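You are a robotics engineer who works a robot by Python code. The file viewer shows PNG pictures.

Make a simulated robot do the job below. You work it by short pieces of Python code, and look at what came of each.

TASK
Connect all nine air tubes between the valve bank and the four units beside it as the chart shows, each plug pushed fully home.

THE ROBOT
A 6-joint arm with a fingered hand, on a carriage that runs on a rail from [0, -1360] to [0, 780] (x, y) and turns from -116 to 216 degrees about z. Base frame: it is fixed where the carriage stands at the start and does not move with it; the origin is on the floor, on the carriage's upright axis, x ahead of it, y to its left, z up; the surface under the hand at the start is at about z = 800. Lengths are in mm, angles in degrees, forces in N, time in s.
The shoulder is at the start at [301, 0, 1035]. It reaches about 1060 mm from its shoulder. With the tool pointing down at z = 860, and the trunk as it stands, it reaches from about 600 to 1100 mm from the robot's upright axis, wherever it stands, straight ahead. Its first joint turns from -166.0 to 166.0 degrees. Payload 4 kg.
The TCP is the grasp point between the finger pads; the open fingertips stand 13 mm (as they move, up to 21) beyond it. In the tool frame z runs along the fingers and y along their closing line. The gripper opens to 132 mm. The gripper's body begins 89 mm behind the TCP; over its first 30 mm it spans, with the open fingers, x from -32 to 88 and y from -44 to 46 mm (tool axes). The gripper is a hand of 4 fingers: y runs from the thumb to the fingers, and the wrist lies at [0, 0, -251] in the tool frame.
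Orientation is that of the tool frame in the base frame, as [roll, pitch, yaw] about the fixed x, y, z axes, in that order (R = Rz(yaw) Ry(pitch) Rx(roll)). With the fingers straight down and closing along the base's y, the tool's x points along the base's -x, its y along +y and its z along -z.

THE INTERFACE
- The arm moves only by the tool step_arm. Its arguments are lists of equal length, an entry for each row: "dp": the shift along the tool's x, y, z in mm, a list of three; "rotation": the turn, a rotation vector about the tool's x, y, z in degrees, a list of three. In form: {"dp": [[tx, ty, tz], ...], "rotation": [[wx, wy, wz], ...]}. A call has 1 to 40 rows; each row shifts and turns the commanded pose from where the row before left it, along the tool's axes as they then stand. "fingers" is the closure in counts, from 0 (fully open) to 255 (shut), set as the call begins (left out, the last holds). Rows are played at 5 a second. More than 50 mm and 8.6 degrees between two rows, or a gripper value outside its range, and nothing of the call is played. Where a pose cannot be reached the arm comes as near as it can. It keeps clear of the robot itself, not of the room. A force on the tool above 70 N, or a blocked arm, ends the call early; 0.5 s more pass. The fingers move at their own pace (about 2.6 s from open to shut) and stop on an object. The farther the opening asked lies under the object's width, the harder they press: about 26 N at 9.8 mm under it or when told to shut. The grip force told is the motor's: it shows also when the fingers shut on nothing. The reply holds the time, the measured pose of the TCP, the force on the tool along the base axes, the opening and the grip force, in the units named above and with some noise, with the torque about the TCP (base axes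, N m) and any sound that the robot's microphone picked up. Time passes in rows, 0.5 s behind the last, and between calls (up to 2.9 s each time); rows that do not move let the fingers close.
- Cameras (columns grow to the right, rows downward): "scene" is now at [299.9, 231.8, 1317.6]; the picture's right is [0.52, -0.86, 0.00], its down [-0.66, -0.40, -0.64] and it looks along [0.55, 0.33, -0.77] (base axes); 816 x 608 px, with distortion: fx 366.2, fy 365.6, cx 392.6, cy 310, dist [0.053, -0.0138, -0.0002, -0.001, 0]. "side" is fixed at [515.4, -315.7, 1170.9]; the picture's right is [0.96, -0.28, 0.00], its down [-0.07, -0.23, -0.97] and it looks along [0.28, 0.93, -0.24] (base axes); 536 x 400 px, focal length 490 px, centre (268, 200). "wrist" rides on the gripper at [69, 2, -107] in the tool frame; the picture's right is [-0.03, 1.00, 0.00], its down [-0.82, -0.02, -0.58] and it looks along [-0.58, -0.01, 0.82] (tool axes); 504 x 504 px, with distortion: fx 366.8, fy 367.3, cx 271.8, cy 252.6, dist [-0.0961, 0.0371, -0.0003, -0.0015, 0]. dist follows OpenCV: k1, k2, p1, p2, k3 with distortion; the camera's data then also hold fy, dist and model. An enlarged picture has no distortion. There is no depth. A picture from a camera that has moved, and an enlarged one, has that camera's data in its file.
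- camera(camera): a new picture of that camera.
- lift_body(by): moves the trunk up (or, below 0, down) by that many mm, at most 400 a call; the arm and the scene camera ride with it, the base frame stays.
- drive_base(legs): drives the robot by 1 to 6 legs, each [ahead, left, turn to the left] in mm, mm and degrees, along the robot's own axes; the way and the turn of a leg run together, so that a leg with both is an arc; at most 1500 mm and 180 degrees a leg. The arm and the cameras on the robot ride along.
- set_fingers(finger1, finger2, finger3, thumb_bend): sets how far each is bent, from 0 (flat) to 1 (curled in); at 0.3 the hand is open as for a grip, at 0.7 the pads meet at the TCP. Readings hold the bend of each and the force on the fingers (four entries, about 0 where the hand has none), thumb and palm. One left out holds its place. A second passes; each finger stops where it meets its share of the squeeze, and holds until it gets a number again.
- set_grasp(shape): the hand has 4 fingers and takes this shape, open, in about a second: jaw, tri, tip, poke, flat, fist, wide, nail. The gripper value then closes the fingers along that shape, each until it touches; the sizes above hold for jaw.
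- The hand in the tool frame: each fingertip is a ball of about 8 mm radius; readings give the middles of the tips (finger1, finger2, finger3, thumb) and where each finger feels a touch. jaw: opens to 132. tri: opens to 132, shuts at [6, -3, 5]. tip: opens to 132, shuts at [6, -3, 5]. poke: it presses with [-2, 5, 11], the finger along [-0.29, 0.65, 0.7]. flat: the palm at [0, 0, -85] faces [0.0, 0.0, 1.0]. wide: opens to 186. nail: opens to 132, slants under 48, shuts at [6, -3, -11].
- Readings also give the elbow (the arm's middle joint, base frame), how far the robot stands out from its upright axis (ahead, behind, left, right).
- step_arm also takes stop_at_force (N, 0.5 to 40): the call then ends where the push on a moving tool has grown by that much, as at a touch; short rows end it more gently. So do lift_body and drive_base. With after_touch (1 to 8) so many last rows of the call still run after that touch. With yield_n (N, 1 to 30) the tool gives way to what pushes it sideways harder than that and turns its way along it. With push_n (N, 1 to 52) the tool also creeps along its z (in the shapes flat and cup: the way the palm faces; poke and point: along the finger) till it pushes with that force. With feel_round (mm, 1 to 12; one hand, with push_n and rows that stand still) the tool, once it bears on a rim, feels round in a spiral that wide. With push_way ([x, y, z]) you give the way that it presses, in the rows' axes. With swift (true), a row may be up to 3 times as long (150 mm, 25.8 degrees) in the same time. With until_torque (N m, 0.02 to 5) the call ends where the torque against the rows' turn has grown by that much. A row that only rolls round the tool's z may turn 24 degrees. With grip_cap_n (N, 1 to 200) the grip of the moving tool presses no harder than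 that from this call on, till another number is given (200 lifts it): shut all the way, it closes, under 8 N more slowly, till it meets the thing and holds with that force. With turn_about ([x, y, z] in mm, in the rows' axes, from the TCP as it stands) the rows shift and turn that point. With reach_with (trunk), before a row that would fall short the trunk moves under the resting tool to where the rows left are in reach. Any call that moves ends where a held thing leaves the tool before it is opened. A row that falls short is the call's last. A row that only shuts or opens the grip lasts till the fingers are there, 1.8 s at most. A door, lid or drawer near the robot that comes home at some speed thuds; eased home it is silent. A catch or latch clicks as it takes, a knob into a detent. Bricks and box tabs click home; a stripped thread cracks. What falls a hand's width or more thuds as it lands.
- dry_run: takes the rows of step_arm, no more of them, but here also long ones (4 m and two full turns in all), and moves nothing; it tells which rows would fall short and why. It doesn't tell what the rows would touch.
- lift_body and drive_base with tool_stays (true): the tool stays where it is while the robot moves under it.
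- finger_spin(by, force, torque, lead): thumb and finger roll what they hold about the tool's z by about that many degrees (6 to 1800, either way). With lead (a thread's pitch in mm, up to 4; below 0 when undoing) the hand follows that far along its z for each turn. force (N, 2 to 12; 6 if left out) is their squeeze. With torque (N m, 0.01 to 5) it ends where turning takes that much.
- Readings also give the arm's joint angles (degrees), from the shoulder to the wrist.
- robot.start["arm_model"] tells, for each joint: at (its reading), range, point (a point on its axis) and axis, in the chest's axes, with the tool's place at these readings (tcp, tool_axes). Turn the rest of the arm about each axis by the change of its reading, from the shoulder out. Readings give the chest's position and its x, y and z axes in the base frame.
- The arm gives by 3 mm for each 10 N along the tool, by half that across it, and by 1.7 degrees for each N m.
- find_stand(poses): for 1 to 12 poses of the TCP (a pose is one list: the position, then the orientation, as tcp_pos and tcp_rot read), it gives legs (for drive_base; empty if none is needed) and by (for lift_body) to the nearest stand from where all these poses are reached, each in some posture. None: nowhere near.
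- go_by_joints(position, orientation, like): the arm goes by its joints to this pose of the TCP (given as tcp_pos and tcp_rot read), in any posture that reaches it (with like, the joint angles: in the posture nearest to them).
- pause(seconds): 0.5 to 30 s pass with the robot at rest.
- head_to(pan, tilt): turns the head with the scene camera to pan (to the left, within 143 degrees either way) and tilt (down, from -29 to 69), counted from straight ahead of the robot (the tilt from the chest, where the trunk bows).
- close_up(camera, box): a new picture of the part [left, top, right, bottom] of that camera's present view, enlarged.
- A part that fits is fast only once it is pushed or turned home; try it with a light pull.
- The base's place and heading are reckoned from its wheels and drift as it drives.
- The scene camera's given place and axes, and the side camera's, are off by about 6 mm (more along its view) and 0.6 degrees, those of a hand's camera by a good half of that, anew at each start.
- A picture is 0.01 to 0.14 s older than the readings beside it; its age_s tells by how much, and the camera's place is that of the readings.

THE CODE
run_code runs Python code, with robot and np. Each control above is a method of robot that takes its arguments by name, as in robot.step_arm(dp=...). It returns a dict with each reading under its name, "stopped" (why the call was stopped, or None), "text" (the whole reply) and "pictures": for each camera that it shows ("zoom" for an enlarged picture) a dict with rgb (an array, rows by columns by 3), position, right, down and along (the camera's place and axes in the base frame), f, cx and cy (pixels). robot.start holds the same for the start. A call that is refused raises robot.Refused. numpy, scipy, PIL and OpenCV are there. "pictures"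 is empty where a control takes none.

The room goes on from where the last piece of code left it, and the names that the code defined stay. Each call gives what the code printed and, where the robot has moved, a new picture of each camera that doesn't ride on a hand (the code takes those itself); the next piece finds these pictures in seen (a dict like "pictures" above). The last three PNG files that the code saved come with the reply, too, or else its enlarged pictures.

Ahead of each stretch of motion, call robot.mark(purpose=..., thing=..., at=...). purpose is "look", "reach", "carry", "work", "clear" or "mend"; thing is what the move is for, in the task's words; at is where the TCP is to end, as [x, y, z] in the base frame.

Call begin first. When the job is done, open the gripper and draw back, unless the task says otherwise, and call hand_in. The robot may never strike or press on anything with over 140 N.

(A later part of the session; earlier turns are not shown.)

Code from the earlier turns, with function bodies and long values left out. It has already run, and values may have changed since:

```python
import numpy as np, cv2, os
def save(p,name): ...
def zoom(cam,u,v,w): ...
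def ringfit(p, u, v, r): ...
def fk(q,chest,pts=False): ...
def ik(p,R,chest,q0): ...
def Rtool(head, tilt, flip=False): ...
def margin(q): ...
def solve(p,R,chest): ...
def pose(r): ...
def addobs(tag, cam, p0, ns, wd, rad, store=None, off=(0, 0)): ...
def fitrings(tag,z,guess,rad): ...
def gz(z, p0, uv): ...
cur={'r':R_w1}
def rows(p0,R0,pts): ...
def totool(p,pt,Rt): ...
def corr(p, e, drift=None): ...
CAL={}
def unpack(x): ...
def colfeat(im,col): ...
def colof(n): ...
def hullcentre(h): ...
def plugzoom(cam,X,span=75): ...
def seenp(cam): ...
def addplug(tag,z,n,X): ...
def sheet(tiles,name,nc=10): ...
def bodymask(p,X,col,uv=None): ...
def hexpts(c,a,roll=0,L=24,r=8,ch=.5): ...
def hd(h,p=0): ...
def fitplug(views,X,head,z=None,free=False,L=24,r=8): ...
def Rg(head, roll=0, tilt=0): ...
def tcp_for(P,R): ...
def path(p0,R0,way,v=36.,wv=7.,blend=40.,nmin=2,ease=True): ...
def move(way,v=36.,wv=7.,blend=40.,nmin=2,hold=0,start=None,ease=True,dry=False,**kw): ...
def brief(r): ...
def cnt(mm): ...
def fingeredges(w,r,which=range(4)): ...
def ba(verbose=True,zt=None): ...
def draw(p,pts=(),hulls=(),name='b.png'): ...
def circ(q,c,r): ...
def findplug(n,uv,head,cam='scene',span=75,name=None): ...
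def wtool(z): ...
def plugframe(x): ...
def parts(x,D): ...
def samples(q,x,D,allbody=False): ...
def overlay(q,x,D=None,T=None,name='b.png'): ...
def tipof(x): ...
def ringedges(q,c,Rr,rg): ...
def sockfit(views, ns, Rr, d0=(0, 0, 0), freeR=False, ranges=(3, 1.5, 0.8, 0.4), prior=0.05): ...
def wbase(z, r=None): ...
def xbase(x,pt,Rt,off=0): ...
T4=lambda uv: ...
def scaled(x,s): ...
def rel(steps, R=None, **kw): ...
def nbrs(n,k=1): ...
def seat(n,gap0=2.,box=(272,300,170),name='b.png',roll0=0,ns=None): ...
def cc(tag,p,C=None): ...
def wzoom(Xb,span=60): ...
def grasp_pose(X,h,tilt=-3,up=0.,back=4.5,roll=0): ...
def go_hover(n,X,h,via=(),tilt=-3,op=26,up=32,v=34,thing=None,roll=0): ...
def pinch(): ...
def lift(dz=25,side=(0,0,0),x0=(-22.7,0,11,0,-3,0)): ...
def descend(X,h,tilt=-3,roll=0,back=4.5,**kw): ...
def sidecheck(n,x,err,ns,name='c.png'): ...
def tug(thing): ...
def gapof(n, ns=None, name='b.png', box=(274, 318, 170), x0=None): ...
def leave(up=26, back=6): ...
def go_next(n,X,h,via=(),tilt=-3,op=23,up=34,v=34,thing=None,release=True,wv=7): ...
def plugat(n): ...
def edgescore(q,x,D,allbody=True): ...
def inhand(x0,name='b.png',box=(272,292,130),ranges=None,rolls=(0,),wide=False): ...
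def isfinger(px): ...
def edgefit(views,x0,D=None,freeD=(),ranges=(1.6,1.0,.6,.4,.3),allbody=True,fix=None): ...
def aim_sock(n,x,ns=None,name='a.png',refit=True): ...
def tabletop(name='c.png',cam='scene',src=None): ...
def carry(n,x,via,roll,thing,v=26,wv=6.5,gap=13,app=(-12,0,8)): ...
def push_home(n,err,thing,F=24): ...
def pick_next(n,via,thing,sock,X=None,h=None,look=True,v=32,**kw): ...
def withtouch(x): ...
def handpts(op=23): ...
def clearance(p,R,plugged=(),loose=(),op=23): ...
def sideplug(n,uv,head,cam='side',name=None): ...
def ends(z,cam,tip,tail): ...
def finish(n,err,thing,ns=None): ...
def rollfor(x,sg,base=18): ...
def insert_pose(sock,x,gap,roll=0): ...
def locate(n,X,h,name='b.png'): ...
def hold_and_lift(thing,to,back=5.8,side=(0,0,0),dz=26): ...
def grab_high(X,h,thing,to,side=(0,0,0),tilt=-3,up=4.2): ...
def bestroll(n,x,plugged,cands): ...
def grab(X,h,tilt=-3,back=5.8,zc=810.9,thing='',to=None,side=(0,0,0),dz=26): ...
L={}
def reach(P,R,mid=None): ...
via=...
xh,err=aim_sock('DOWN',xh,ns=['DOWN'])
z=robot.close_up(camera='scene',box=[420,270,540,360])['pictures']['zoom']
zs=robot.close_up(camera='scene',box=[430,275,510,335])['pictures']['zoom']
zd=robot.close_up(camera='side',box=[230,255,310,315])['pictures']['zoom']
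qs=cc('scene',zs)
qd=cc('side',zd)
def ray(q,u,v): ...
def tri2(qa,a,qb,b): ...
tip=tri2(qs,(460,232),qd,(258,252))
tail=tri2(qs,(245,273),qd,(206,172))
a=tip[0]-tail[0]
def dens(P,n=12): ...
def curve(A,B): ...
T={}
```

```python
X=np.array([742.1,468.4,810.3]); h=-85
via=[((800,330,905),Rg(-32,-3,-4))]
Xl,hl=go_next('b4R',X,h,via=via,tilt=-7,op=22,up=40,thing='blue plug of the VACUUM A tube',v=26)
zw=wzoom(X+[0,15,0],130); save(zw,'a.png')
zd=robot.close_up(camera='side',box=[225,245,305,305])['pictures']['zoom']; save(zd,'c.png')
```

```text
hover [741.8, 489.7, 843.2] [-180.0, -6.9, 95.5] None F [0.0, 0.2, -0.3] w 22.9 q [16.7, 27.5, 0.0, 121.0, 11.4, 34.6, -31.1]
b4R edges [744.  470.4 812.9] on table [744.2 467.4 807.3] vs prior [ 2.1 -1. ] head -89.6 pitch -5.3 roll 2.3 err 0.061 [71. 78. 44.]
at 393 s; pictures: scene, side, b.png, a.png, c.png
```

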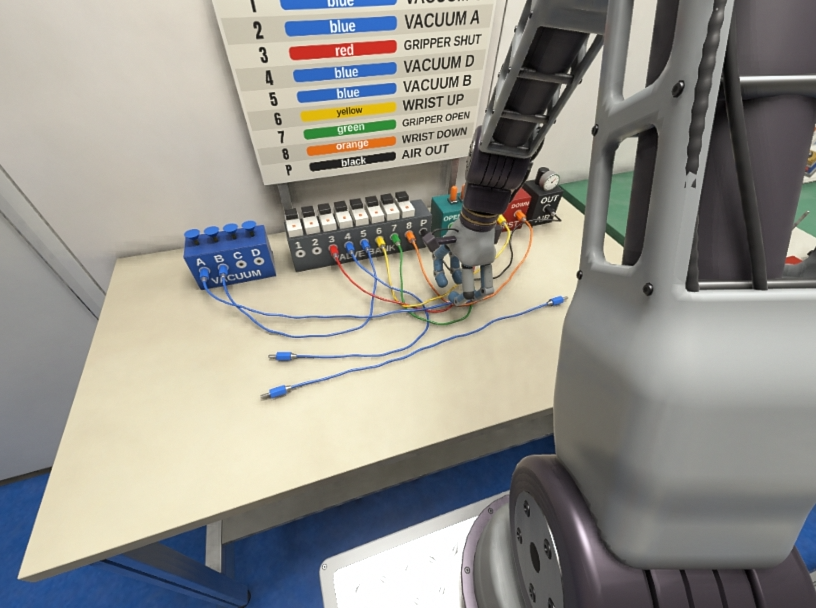

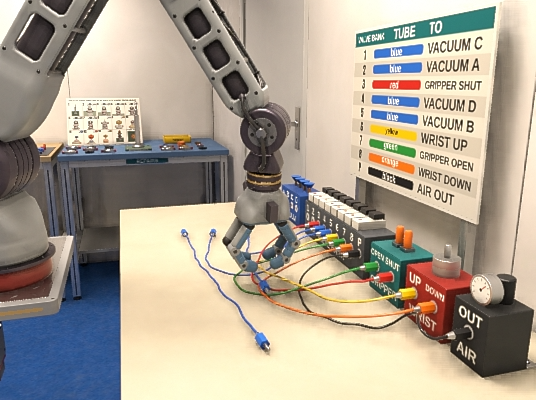

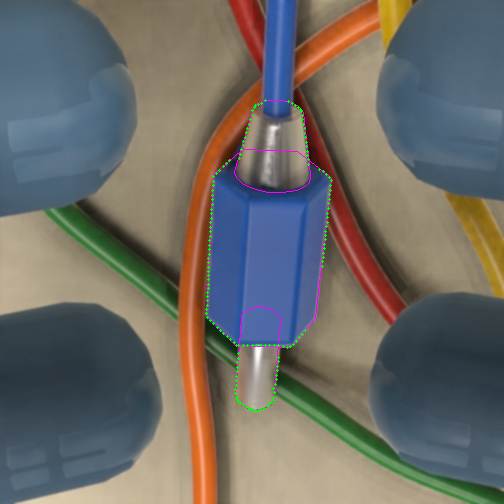

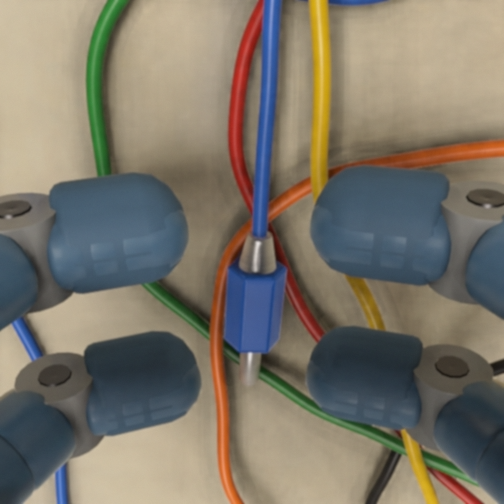

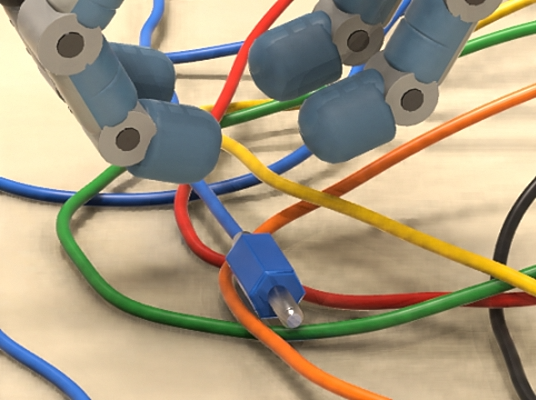

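```python
X=np.array([744.3,469.2,810.3])
xh=grab(X,-85,tilt=-7,zc=815.0,thing='blue plug to valve 2',to=CAL['sock']['2']-[64,0,5],side=(-3,3,0),dz=32)
print(xh)
p=robot.camera(camera='wrist')['pictures']['wrist']; save(p,'a.png')
zd=robot.close_up(camera='side',box=[215,235,315,310])['pictures']['zoom']; save(zd,'c.png')
```

```text
down: pinch z 814.4 F [1.3, -0.7, 0.2] touch None
shut: [739.2, 496.4, 806.1] F [1.0, 0.1, 1.2] ff [0.0, 5.9, 5.9, 0.1] g 10.1 tips [[-18.1, 13.0, -11.2], [-17.6, -13.2, -10.4]] touch [None, [-15.9, 7.0, -4.9], [-17.7, -7.2, -6.9], None]
lift: ff [0.0, 15.1, 15.0, 0.0] touch [None, [-17.3, 6.9, -5.1], [-17.3, -7.0, -4.6], None] None w 0.1
in hand [-23.5  -0.4  -5.9   0.8  -0.4  -0.8] tip [-50.8  -0.8  -6.1] err 0.024 edges [74. 63. 72.]
[-23.9  -0.4  -5.4   0.8  -0.4  -0.8]
at 399 s; pictures: scene, side, b.png, a.png, c.png
```

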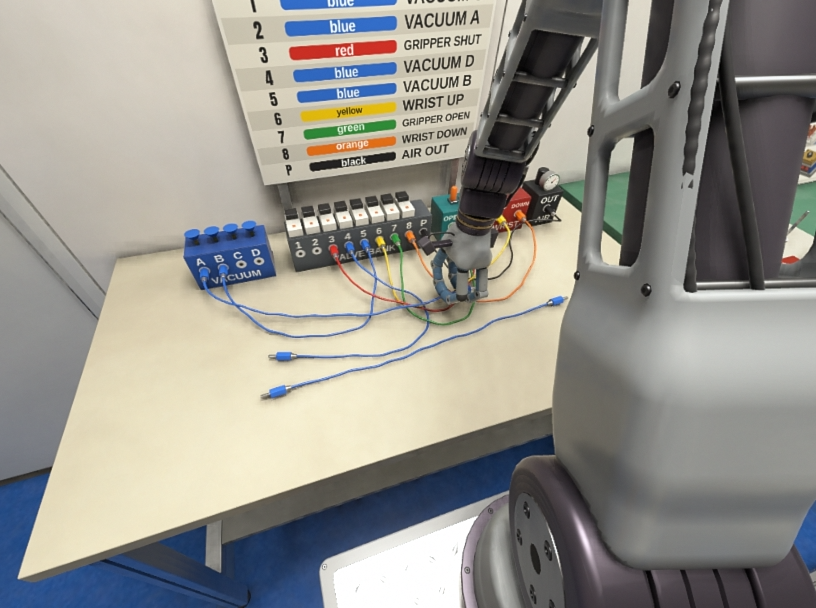

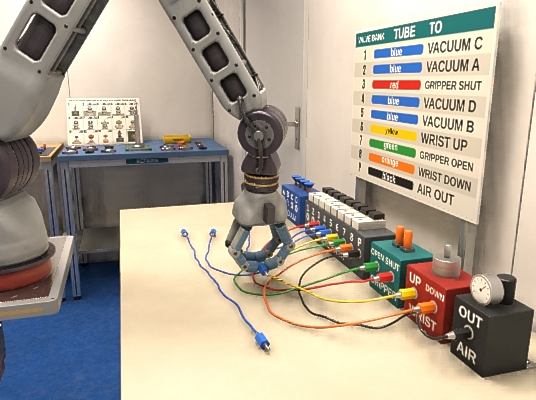

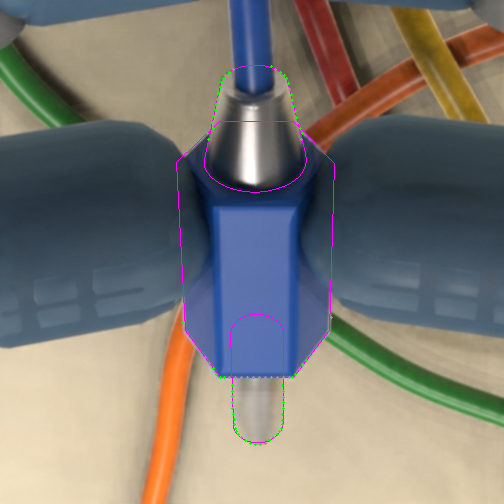

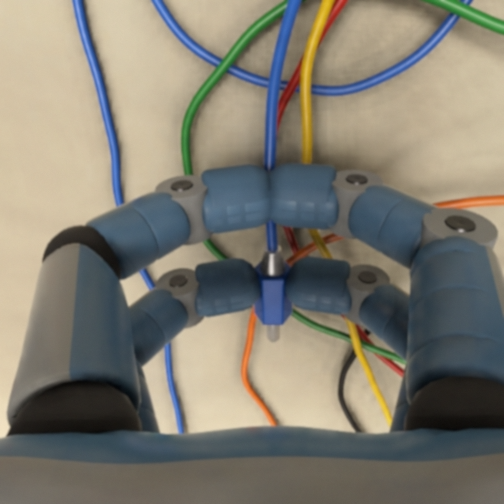

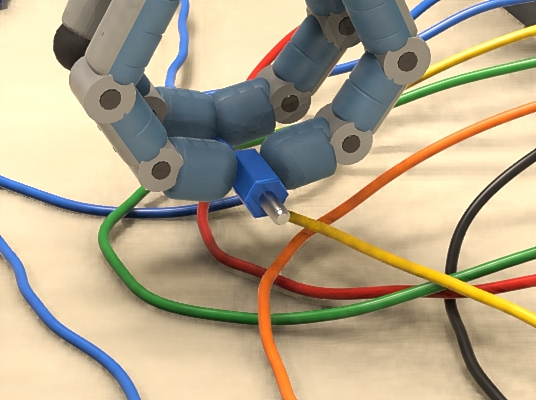

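```python
bestroll('2',xh,['3','4'],[15,18,21])
via=[((765,545,895),Rg(-66,0,-5)),((812,680,912),Rg(-20,13,-3)),((844,726,884),Rg(0,19,-2))]
r=carry('2',xh,via,19,'blue plug to valve 2',v=24)
xh,err=aim_sock('2',xh,ns=['2','1'])
```

```text
[(15, 0.9), (18, 2.3), (21, 3.6)]
carried [872.5, 719.1, 846.4] [-161.2, -0.5, 179.9] None F [-0.4, 0.1, 0.2] ff [0.0, 24.3, 23.8, 0.0] q [-19.6, 42.6, 0.0, 92.4, -21.7, 54.2, -55.7] None
refit [-24.6  -0.3  -5.5   0.7  -0.5  -0.5] tip moved [-0.7  0.1 -0.1] 0.07 [67. 57. 36.]
2 d [ 0.1 -0.2  1.7] err 0.003 [('2', 65), ('1', 58)] socket-tip [10.   1.  -2.7] axis [57.3 -0.6  0.2]
at 403 s; pictures: scene, side, b.png, a.png
```

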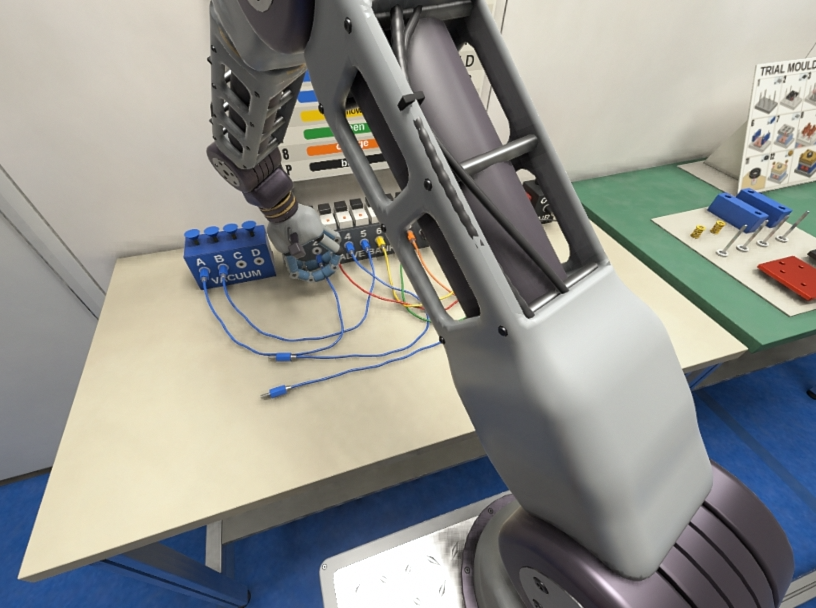

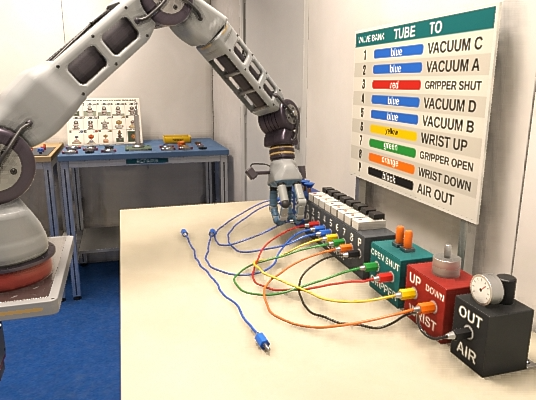

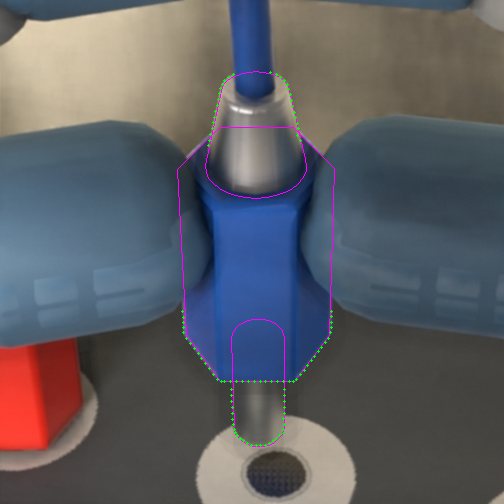

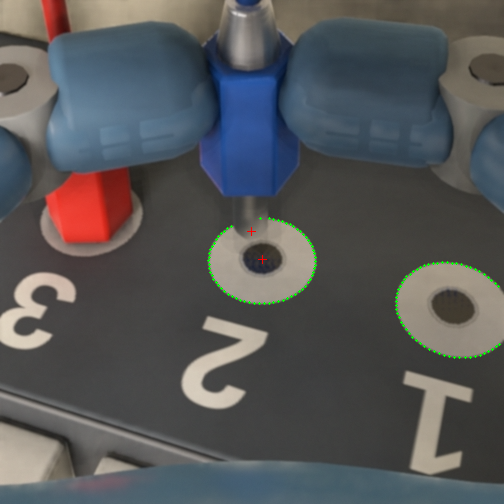

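```python
g=finish('2',err,'blue plug in valve 2',ns=['2','1']); print(cur['good'])
z=robot.close_up(camera='scene',box=[230,310,370,415])['pictures']['zoom']; save(z,'a.png')
z=robot.close_up(camera='side',box=[170,195,280,277])['pictures']['zoom']; save(z,'b.png')
```

```text
push: adv [25.  1. -5.] want 25.3 F [-1.5, 0.3, 0.3] heard snap stop stopped in row 17: ff [0.0, 26.2, 26.5, 0.1, 0.0, 0.1]
tug: moved [-0.1 -0.1  0.2] F [6.38, 1.03, -0.15] heard None
2 gap 0.2 d [-1.   0.3 -0.2] 0.039
True
at 408 s; pictures: scene, side, c.png, a.png, b.png
```

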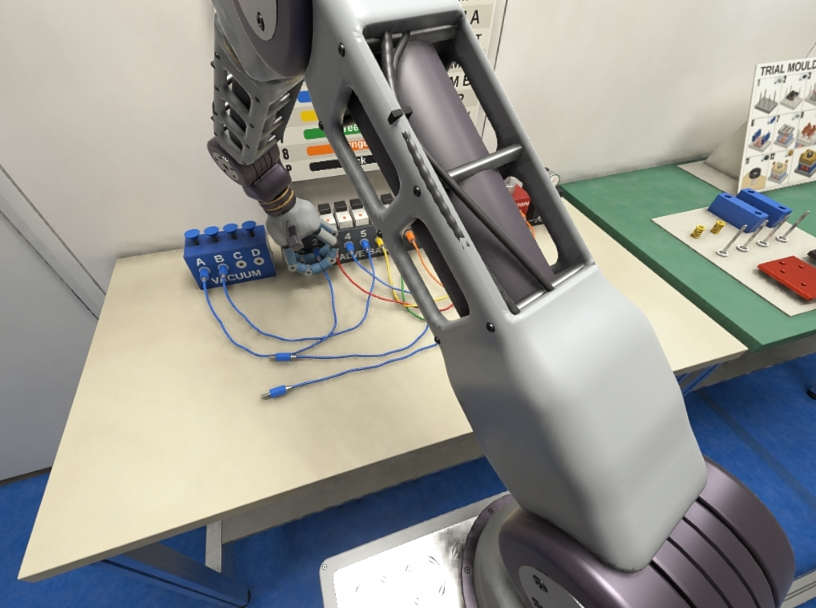

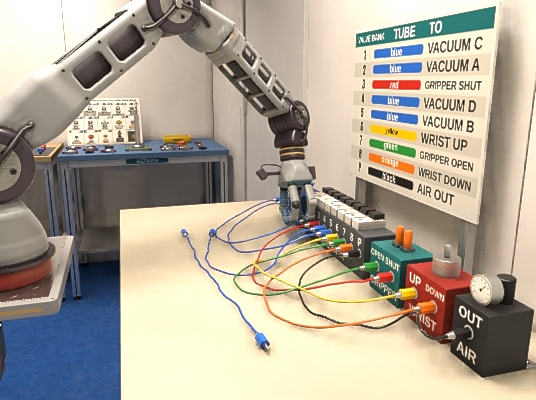

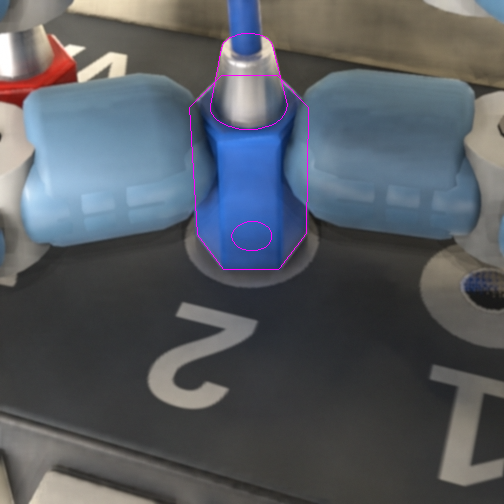

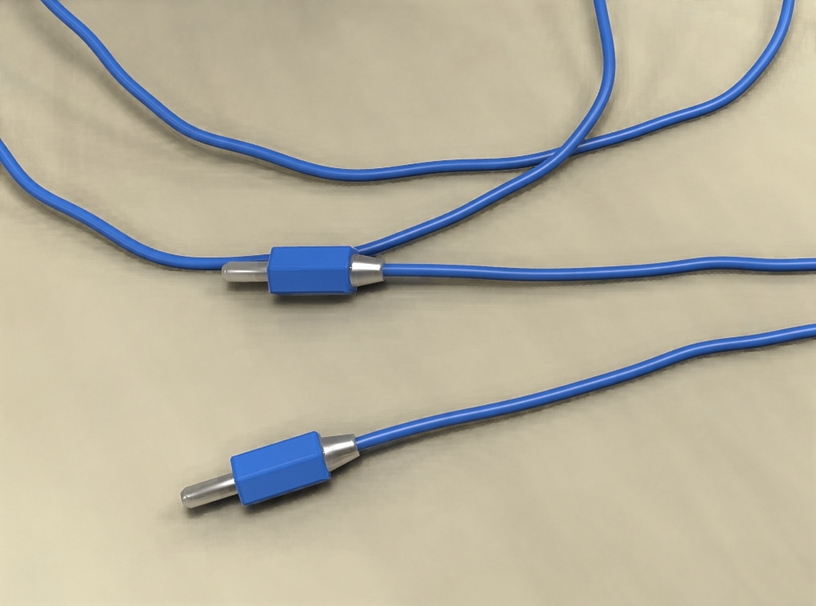

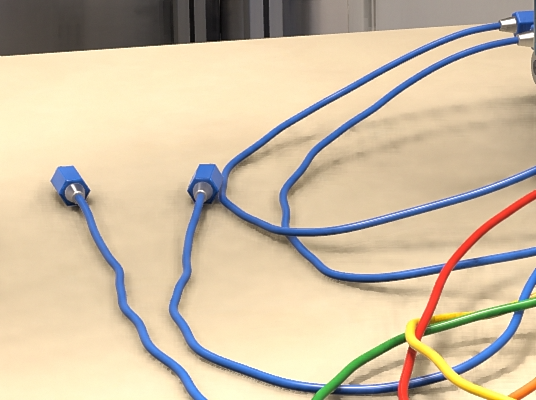

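```python
X=np.array([686.5,296.,807.3]); h=-86
via=[((795,590,925),Rg(-28,8,-3)),((705,385,895),Rg(-76,0,-3))]
X,h=go_next('b3R',X,h,via=via,thing='blue plug of the last free tube',v=32); cur['X']=(X,h); print(cur['ok'])
```

```text
hover [685.9, 319.1, 835.8] [-179.8, -3.1, 94.3] None F [0.0, -0.6, 1.0] w 23.1 q [36.8, 30.0, 0.0, 117.8, 3.8, 34.6, -43.7]
b3R edges [688.7 294.8 807.8] on table [688.8 294.4 807.3] vs prior [ 2.3 -1.6] head -86.7 pitch -1.5 roll -0.7 err 0.048 [100.  53.  25.]
True
at 415 s; pictures: scene, side, b.png
```

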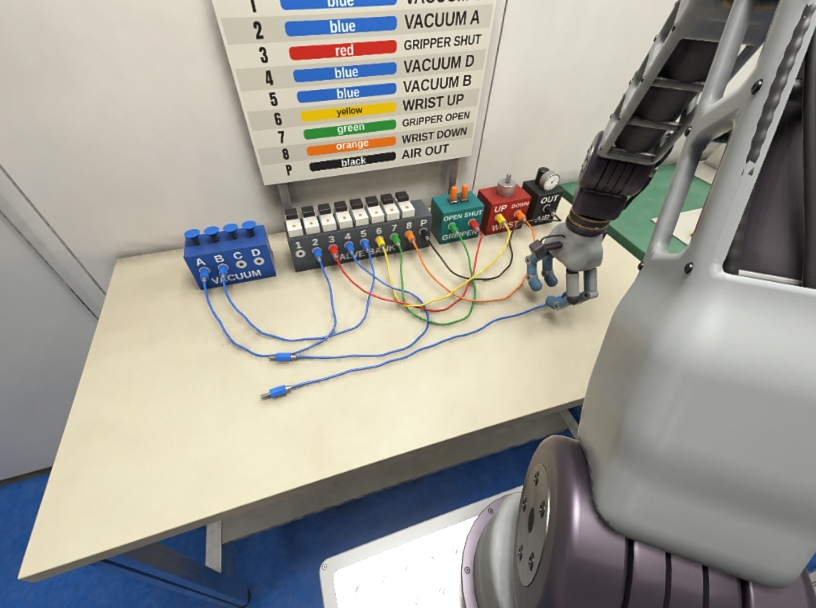

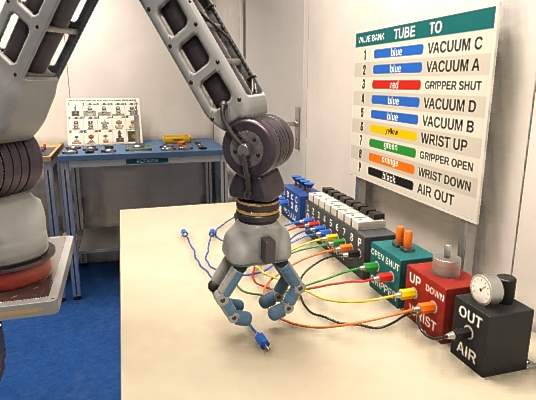

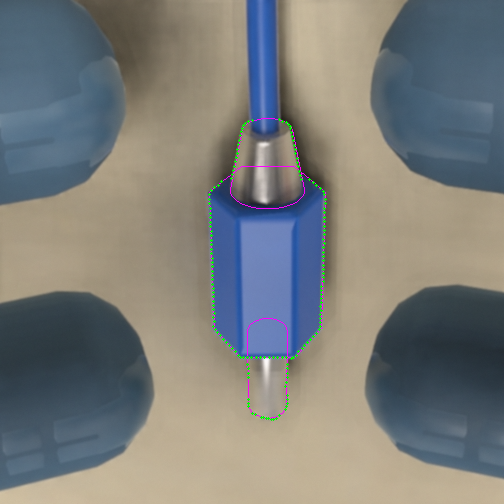

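```python
X,h=cur['X']
xh=grab(X,h,thing='blue plug to VACUUM C',to=CAL['sock']['C']-[64,0,5],side=(3,5,0))
print(xh)
if xh is not None:
    ro=rollfor(xh,-1); print(ro); bestroll('C',xh,['A','B'],[-15,-18,-21])
    if abs(ro)<=21 and abs(xh[5])<6:
        via=[((738,400,925),Rg(-66,0,-3)),((790,600,960),Rg(-34,-4,-3)),((822,790,932),Rg(-8,-14,-2)),((844,866,884),Rg(0,-19,-2))]
        r=carry('C',xh,via,-19,'blue plug to VACUUM C',v=30)
        xh,err=aim_sock('C',xh,ns=['C','D'])
```

```text
down: pinch z 810.4 F [-0.3, 0.3, 0.0] touch None
shut: [687.5, 318.5, 802.2] F [0.2, 1.1, 1.4] ff [0.1, 3.8, 4.0, 0.0] g 5.2 tips [[-17.5, 13.7, -11.4], [-18.3, -12.2, -11.3]] touch [None, [-19.0, 8.3, -8.6], [-18.2, -6.8, -8.0], None]
lift: ff [0.0, 8.3, 8.8, 0.0] touch [None, [-19.7, 7.8, -6.4], [-16.4, -6.2, -6.0], None] None w 0.1
in hand [-23.    0.7  -5.7  -1.3  -1.5   0.1] tip [-50.2   1.3  -6.5] err 0.029 edges [100.  40.  69.]
[-22.7   0.7  -6.   -1.3  -1.5   0.1]
-18.0
[(-15, 0.4), (-18, 1.9), (-21, 3.2)]
carried [873.0, 874.8, 842.2] [160.9, -2.2, 179.1] None F [0.0, -0.1, -0.3] ff [0.0, 23.9, 23.7, 0.1] q [-18.7, 43.3, 0.0, 91.5, 27.5, 43.9, -89.4] None
refit [-23.3   0.8  -6.1  -0.1  -0.9   1.4] tip moved [-0.6 -0.5  0.3] 0.04 [83. 53. 79.]
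C d [-1.2  0.3  0.4] err 0.039 [('C', 66), ('D', 72)] socket-tip [ 9.2 -0.1  1.1] axis [57.3 -1.1 -1.3]
at 426 s; pictures: scene, side, b.png, a.png
```

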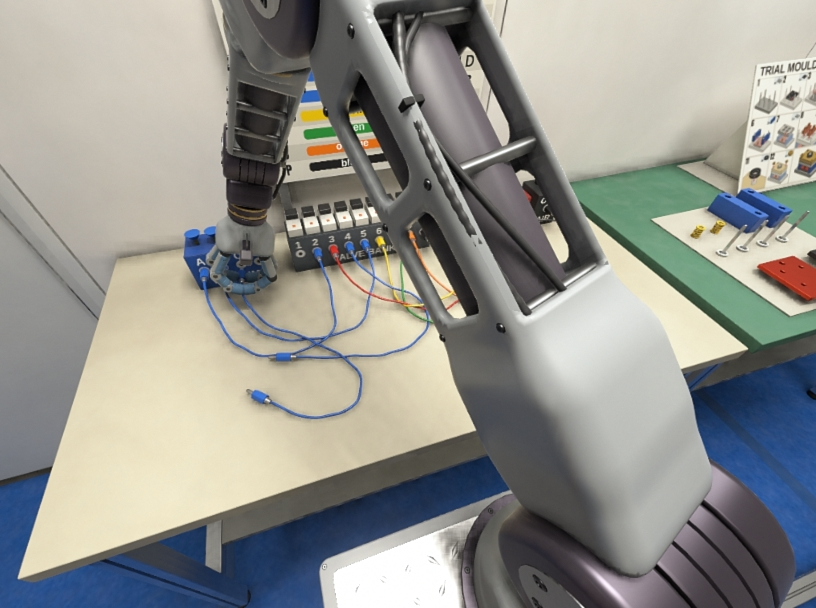

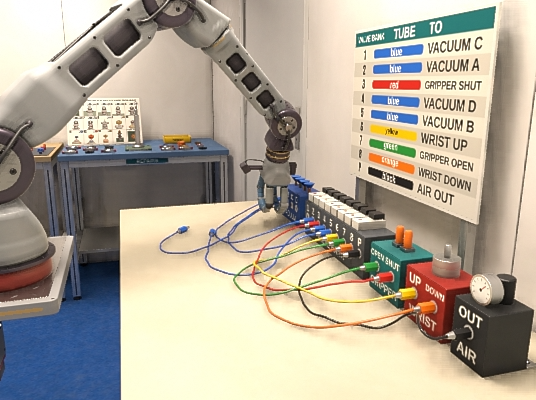

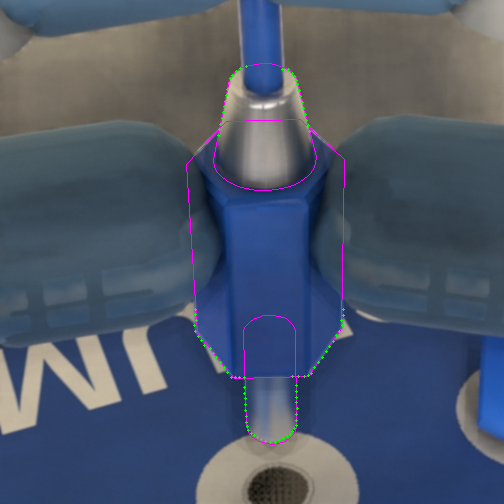

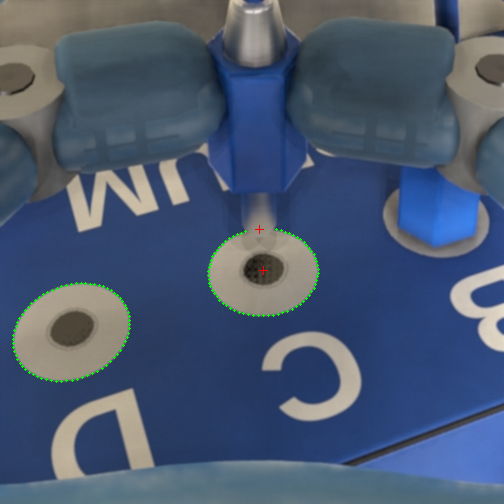

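```python
g=finish('C',err,'blue plug in VACUUM C',ns=['C','D']); print(cur['good'])
z=robot.close_up(camera='scene',box=[225,305,385,425])['pictures']['zoom']; save(z,'a.png')
for n,uv,h in [('b3L',(260,398),50),('b2L',(283,357),74)]:
    X,hh,_=findplug(n,uv,h); L[n]=(X,hh)
z=robot.close_up(camera='side',box=[150,195,280,292])['pictures']['zoom']; save(z,'b.png')
```

```text
push: adv [25.2 -0.8  1.8] want 24.5 F [-1.1, 1.4, 0.8] heard snap stop stopped in row 17: ff [0.0, 26.6, 25.0, 0.0, 0.0, 0.0]
tug: moved [0.3 1.1 0.1] F [5.45, 1.6, -2.58] heard None
C gap -0.1 d [-0.1  1.6  0.6] 0.005
True
b3L [644.3 864.5 807.3] head 44.7 err 0.3
b2L [711.4 820.9 807.3] head 75.1 err 1.52
at 431 s; pictures: scene, side, c.png, a.png, b.png
```

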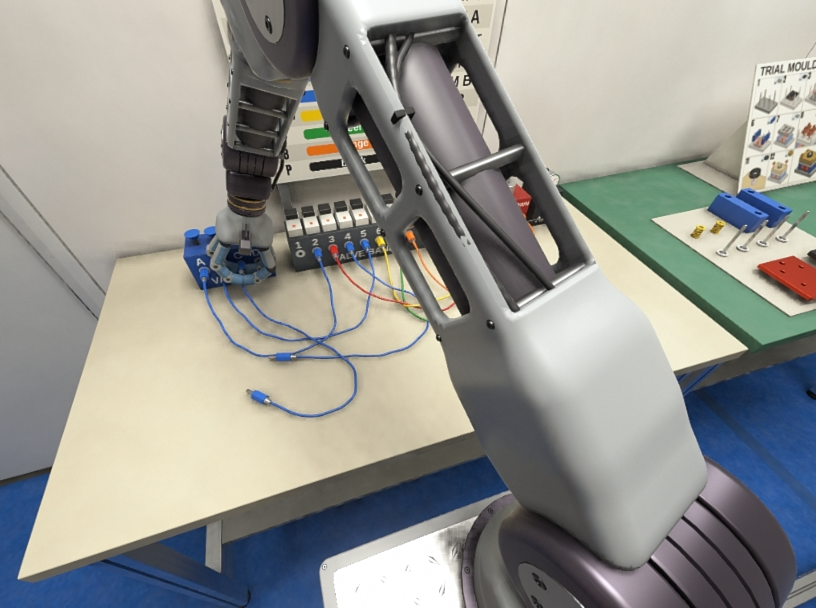

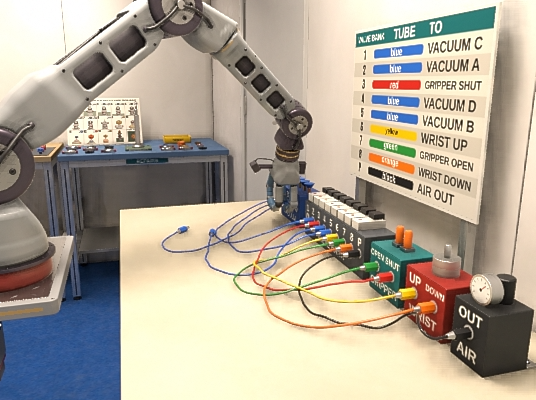

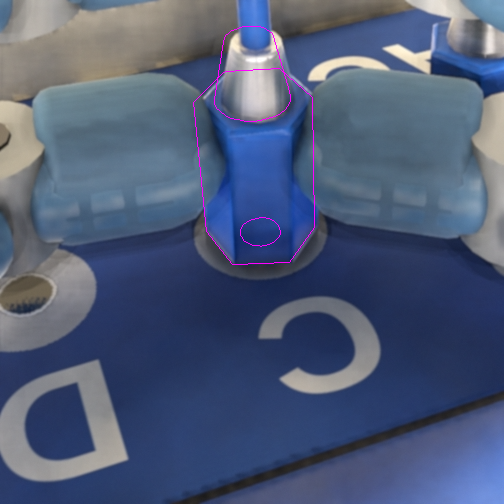

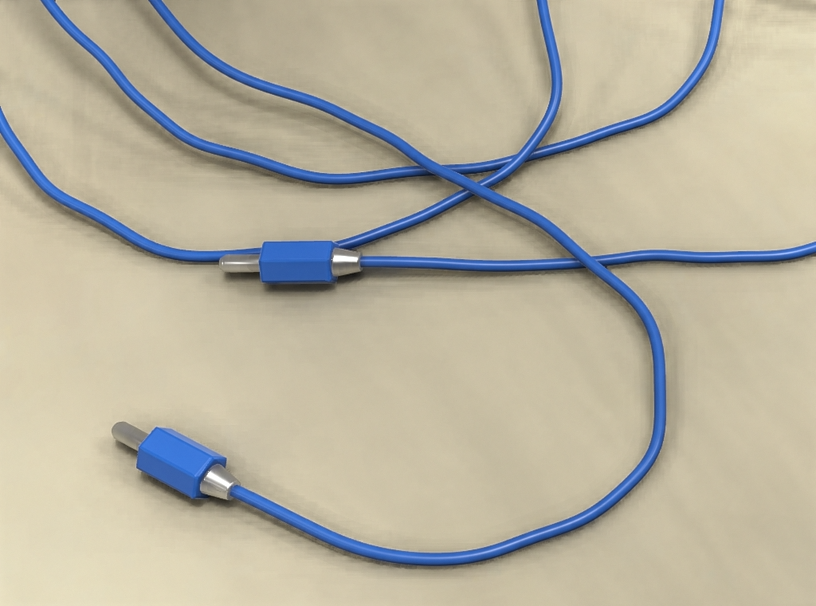

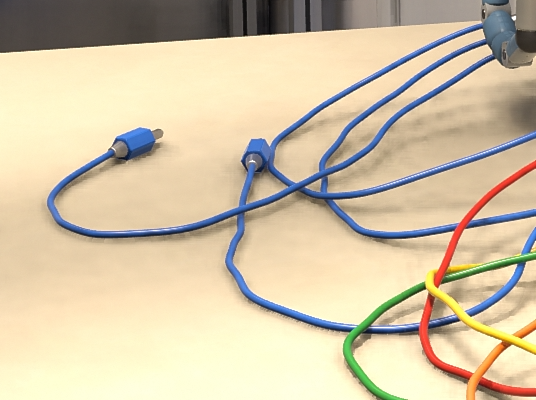

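```python
X=np.array([712.5,820.6,807.3]); h=74.5
via=[((775,825,905),Rg(38,-7,-3))]
X,h=go_next('b2L',X,h,via=via,thing='blue plug of the valve 4 tube',v=28); cur['X']=(X,h); print(cur['ok'])
zw=wzoom(X-12*hd(h),130); save(zw,'a.png')
```

```text
hover [707.1, 799.5, 834.4] [-180.0, -2.7, -105.4] None F [-0.4, 0.9, -0.2] w 23.6 q [-27.7, 28.7, 0.0, 120.5, -3.8, 32.7, -133.1]
b2L edges [710.5 819.3 810.5] on table [711.  821.3 807.3] vs prior [-1.5  0.7] head 73.6 pitch -3.9 roll 0.2 err 0.057 [38. 64. 51.]
False
at 437 s; pictures: scene, side, b.png, a.png
```

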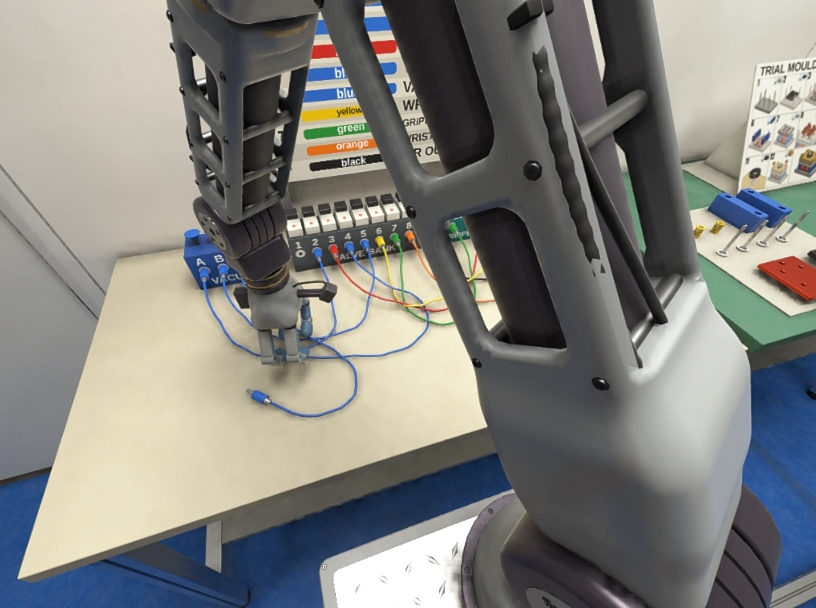

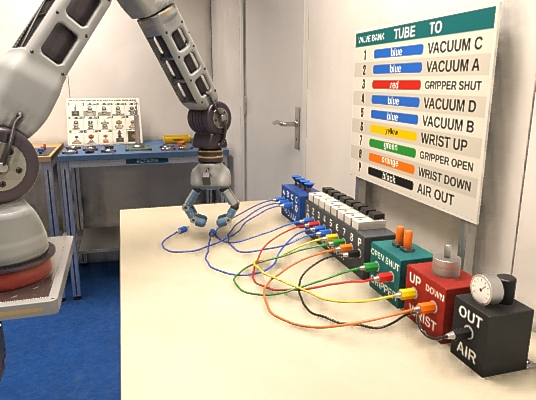

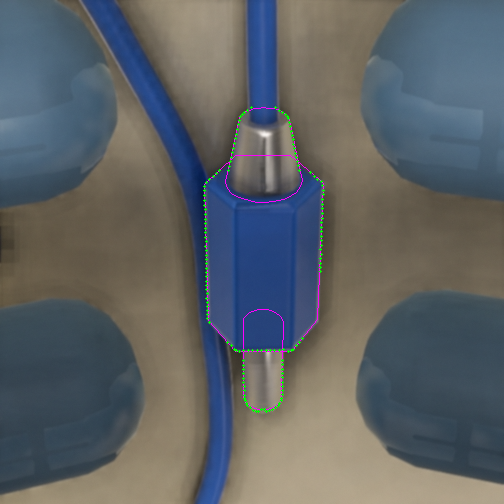

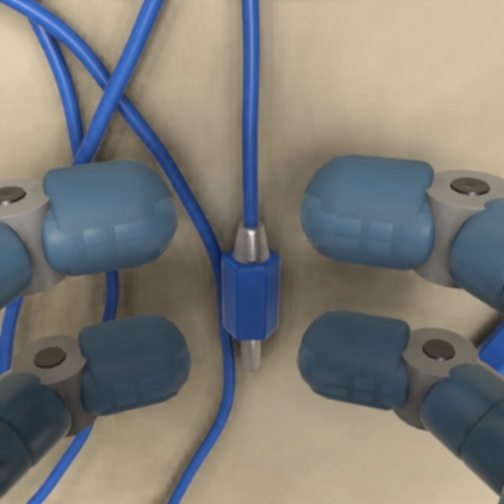

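```python
X=np.array([711.1,821.0,807.3]); h=74
xh=grab(X,h,zc=811.7,thing='blue plug to VACUUM D',to=CAL['sock']['D']-[64,0,5],side=(0,0,0))
print(xh)
p=robot.camera(camera='wrist')['pictures']['wrist']; save(p,'a.png')
if xh is not None: print(rollfor(xh,-1)); bestroll('D',xh,['B','C','2'],[-15,-18,-21])
```

```text
down: pinch z 810.9 F [-0.4, -0.1, 1.0] touch None
shut: [703.4, 796.5, 801.8] F [0.3, 0.4, 1.6] ff [0.0, 5.4, 5.4, 0.0] g 8.7 tips [[-17.9, 13.0, -10.7], [-18.0, -12.8, -10.9]] touch [None, [-16.8, 6.4, -6.6], [-16.8, -6.9, -7.3], None]
lift: ff [0.0, 13.6, 13.9, 0.0] touch [None, [-16.9, 6.3, -6.7], [-15.8, -6.7, -6.5], None] None w 0.0
in hand [-24.9  -0.3  -5.6  -0.8  -2.8  -0.5] tip [-52.2   0.1  -6.9] err 0.04 edges [80. 56. 77.]
[-24.4  -0.3  -6.1  -0.8  -2.8  -0.5]
-18.0
[(-15, 0.2), (-18, 1.6), (-21, 2.8)]
at 442 s; pictures: scene, side, b.png, a.png
```

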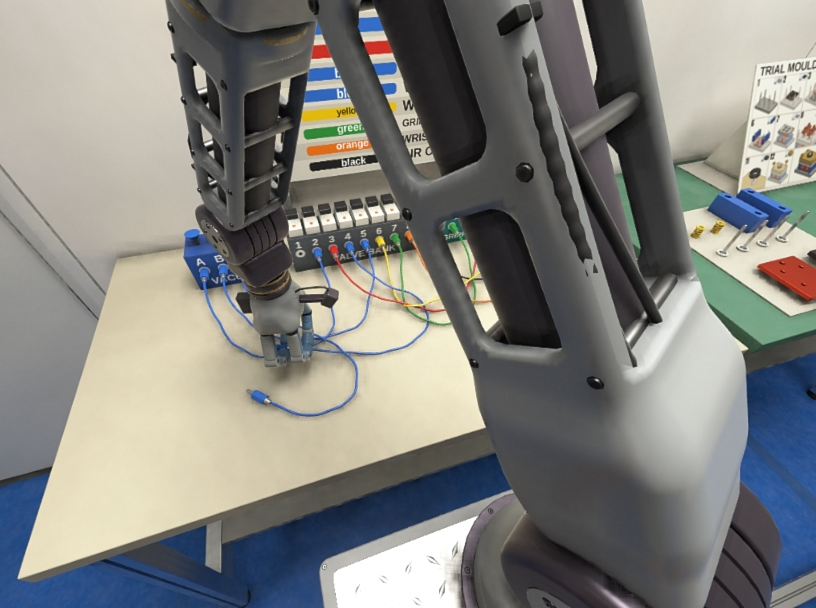

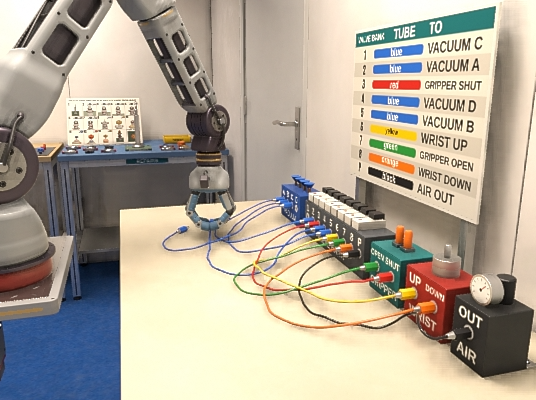

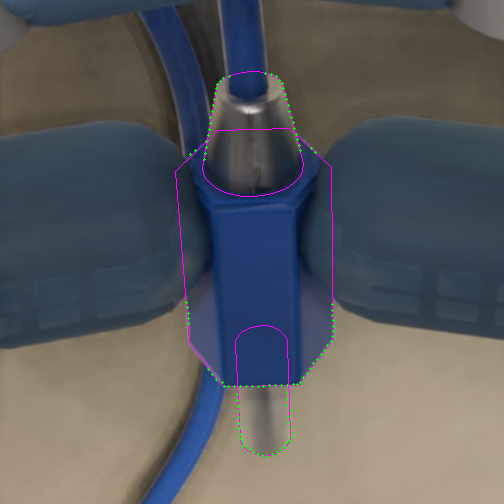

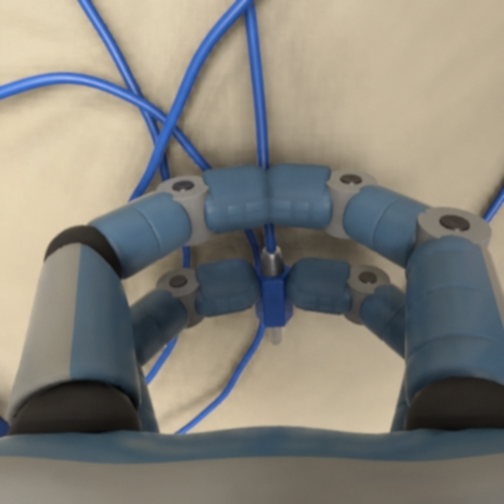

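```python
via=[((752,822,888),Rg(48,-5,-3)),((815,830,897),Rg(10,-16,-2)),((846,832,880),Rg(0,-19.5,-2))]
r=carry('D',xh,via,-19.5,'blue plug to VACUUM D',v=24)
xh,err=aim_sock('D',xh,ns=['D'])
```

```text
carried [869.8, 839.2, 845.1] [160.3, -2.7, 179.8] None F [0.5, 0.5, 0.2] ff [0.0, 23.0, 23.3, 0.0] q [-15.4, 42.0, 0.0, 93.9, 28.4, 44.7, -94.0] None
refit [-24.5  -0.4  -6.2  -0.3  -2.9   0.5] tip moved [-0.1 -0.4 -0.1] 0.061 [88. 53. 54.]
D d [-1.5 -0.8  1.6] err 0.005 [('D', 67)] socket-tip [11.   1.3 -0.9] axis [57.3 -0.9  0.1]
at 446 s; pictures: scene, side, b.png, a.png
```

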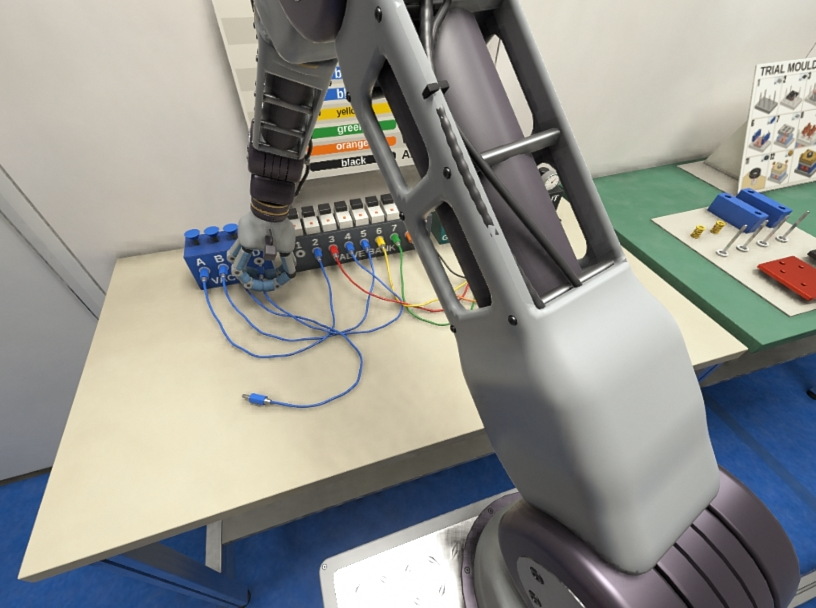

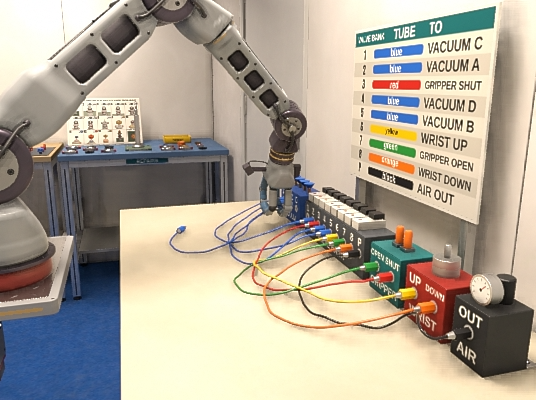

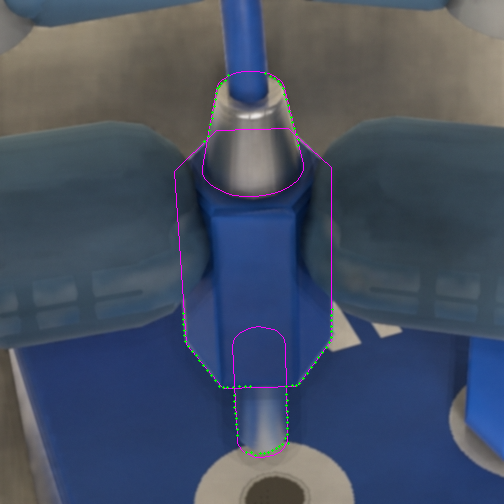

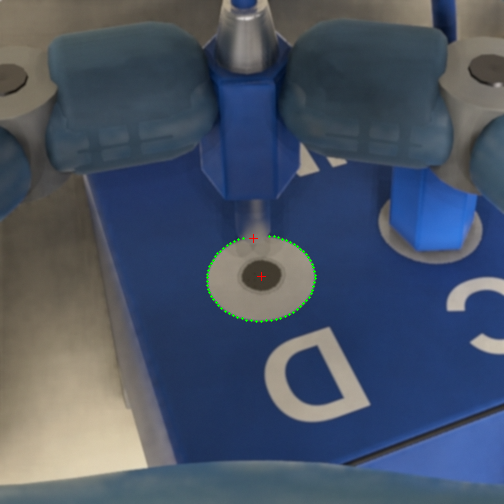

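```python
g=finish('D',err,'blue plug in VACUUM D',ns=['D']); print(cur['good'])
X,hh,_=findplug('b3L',(257,400),70,name='b.png'); L['b3L']=(X,hh)
z=robot.close_up(camera='scene',box=[230,265,410,400])['pictures']['zoom']; save(z,'a.png')
```

```text
push: adv [28.4  1.6 -1. ] want 26.3 F [-1.9, 1.0, 1.8] heard snap stop stopped in row 17: ff [0.1, 26.1, 24.1, 0.0, 0.0, 0.0]
tug: moved [-0.1 -0.2 -0.1] F [5.01, 2.56, 1.92] heard None
D gap 0.0 d [0.4 0.6 1.4] 0.004
True
b3L [641.2 867.2 807.3] head 59.1 err 0.26
at 451 s; pictures: scene, side, c.png, b.png, a.png
```

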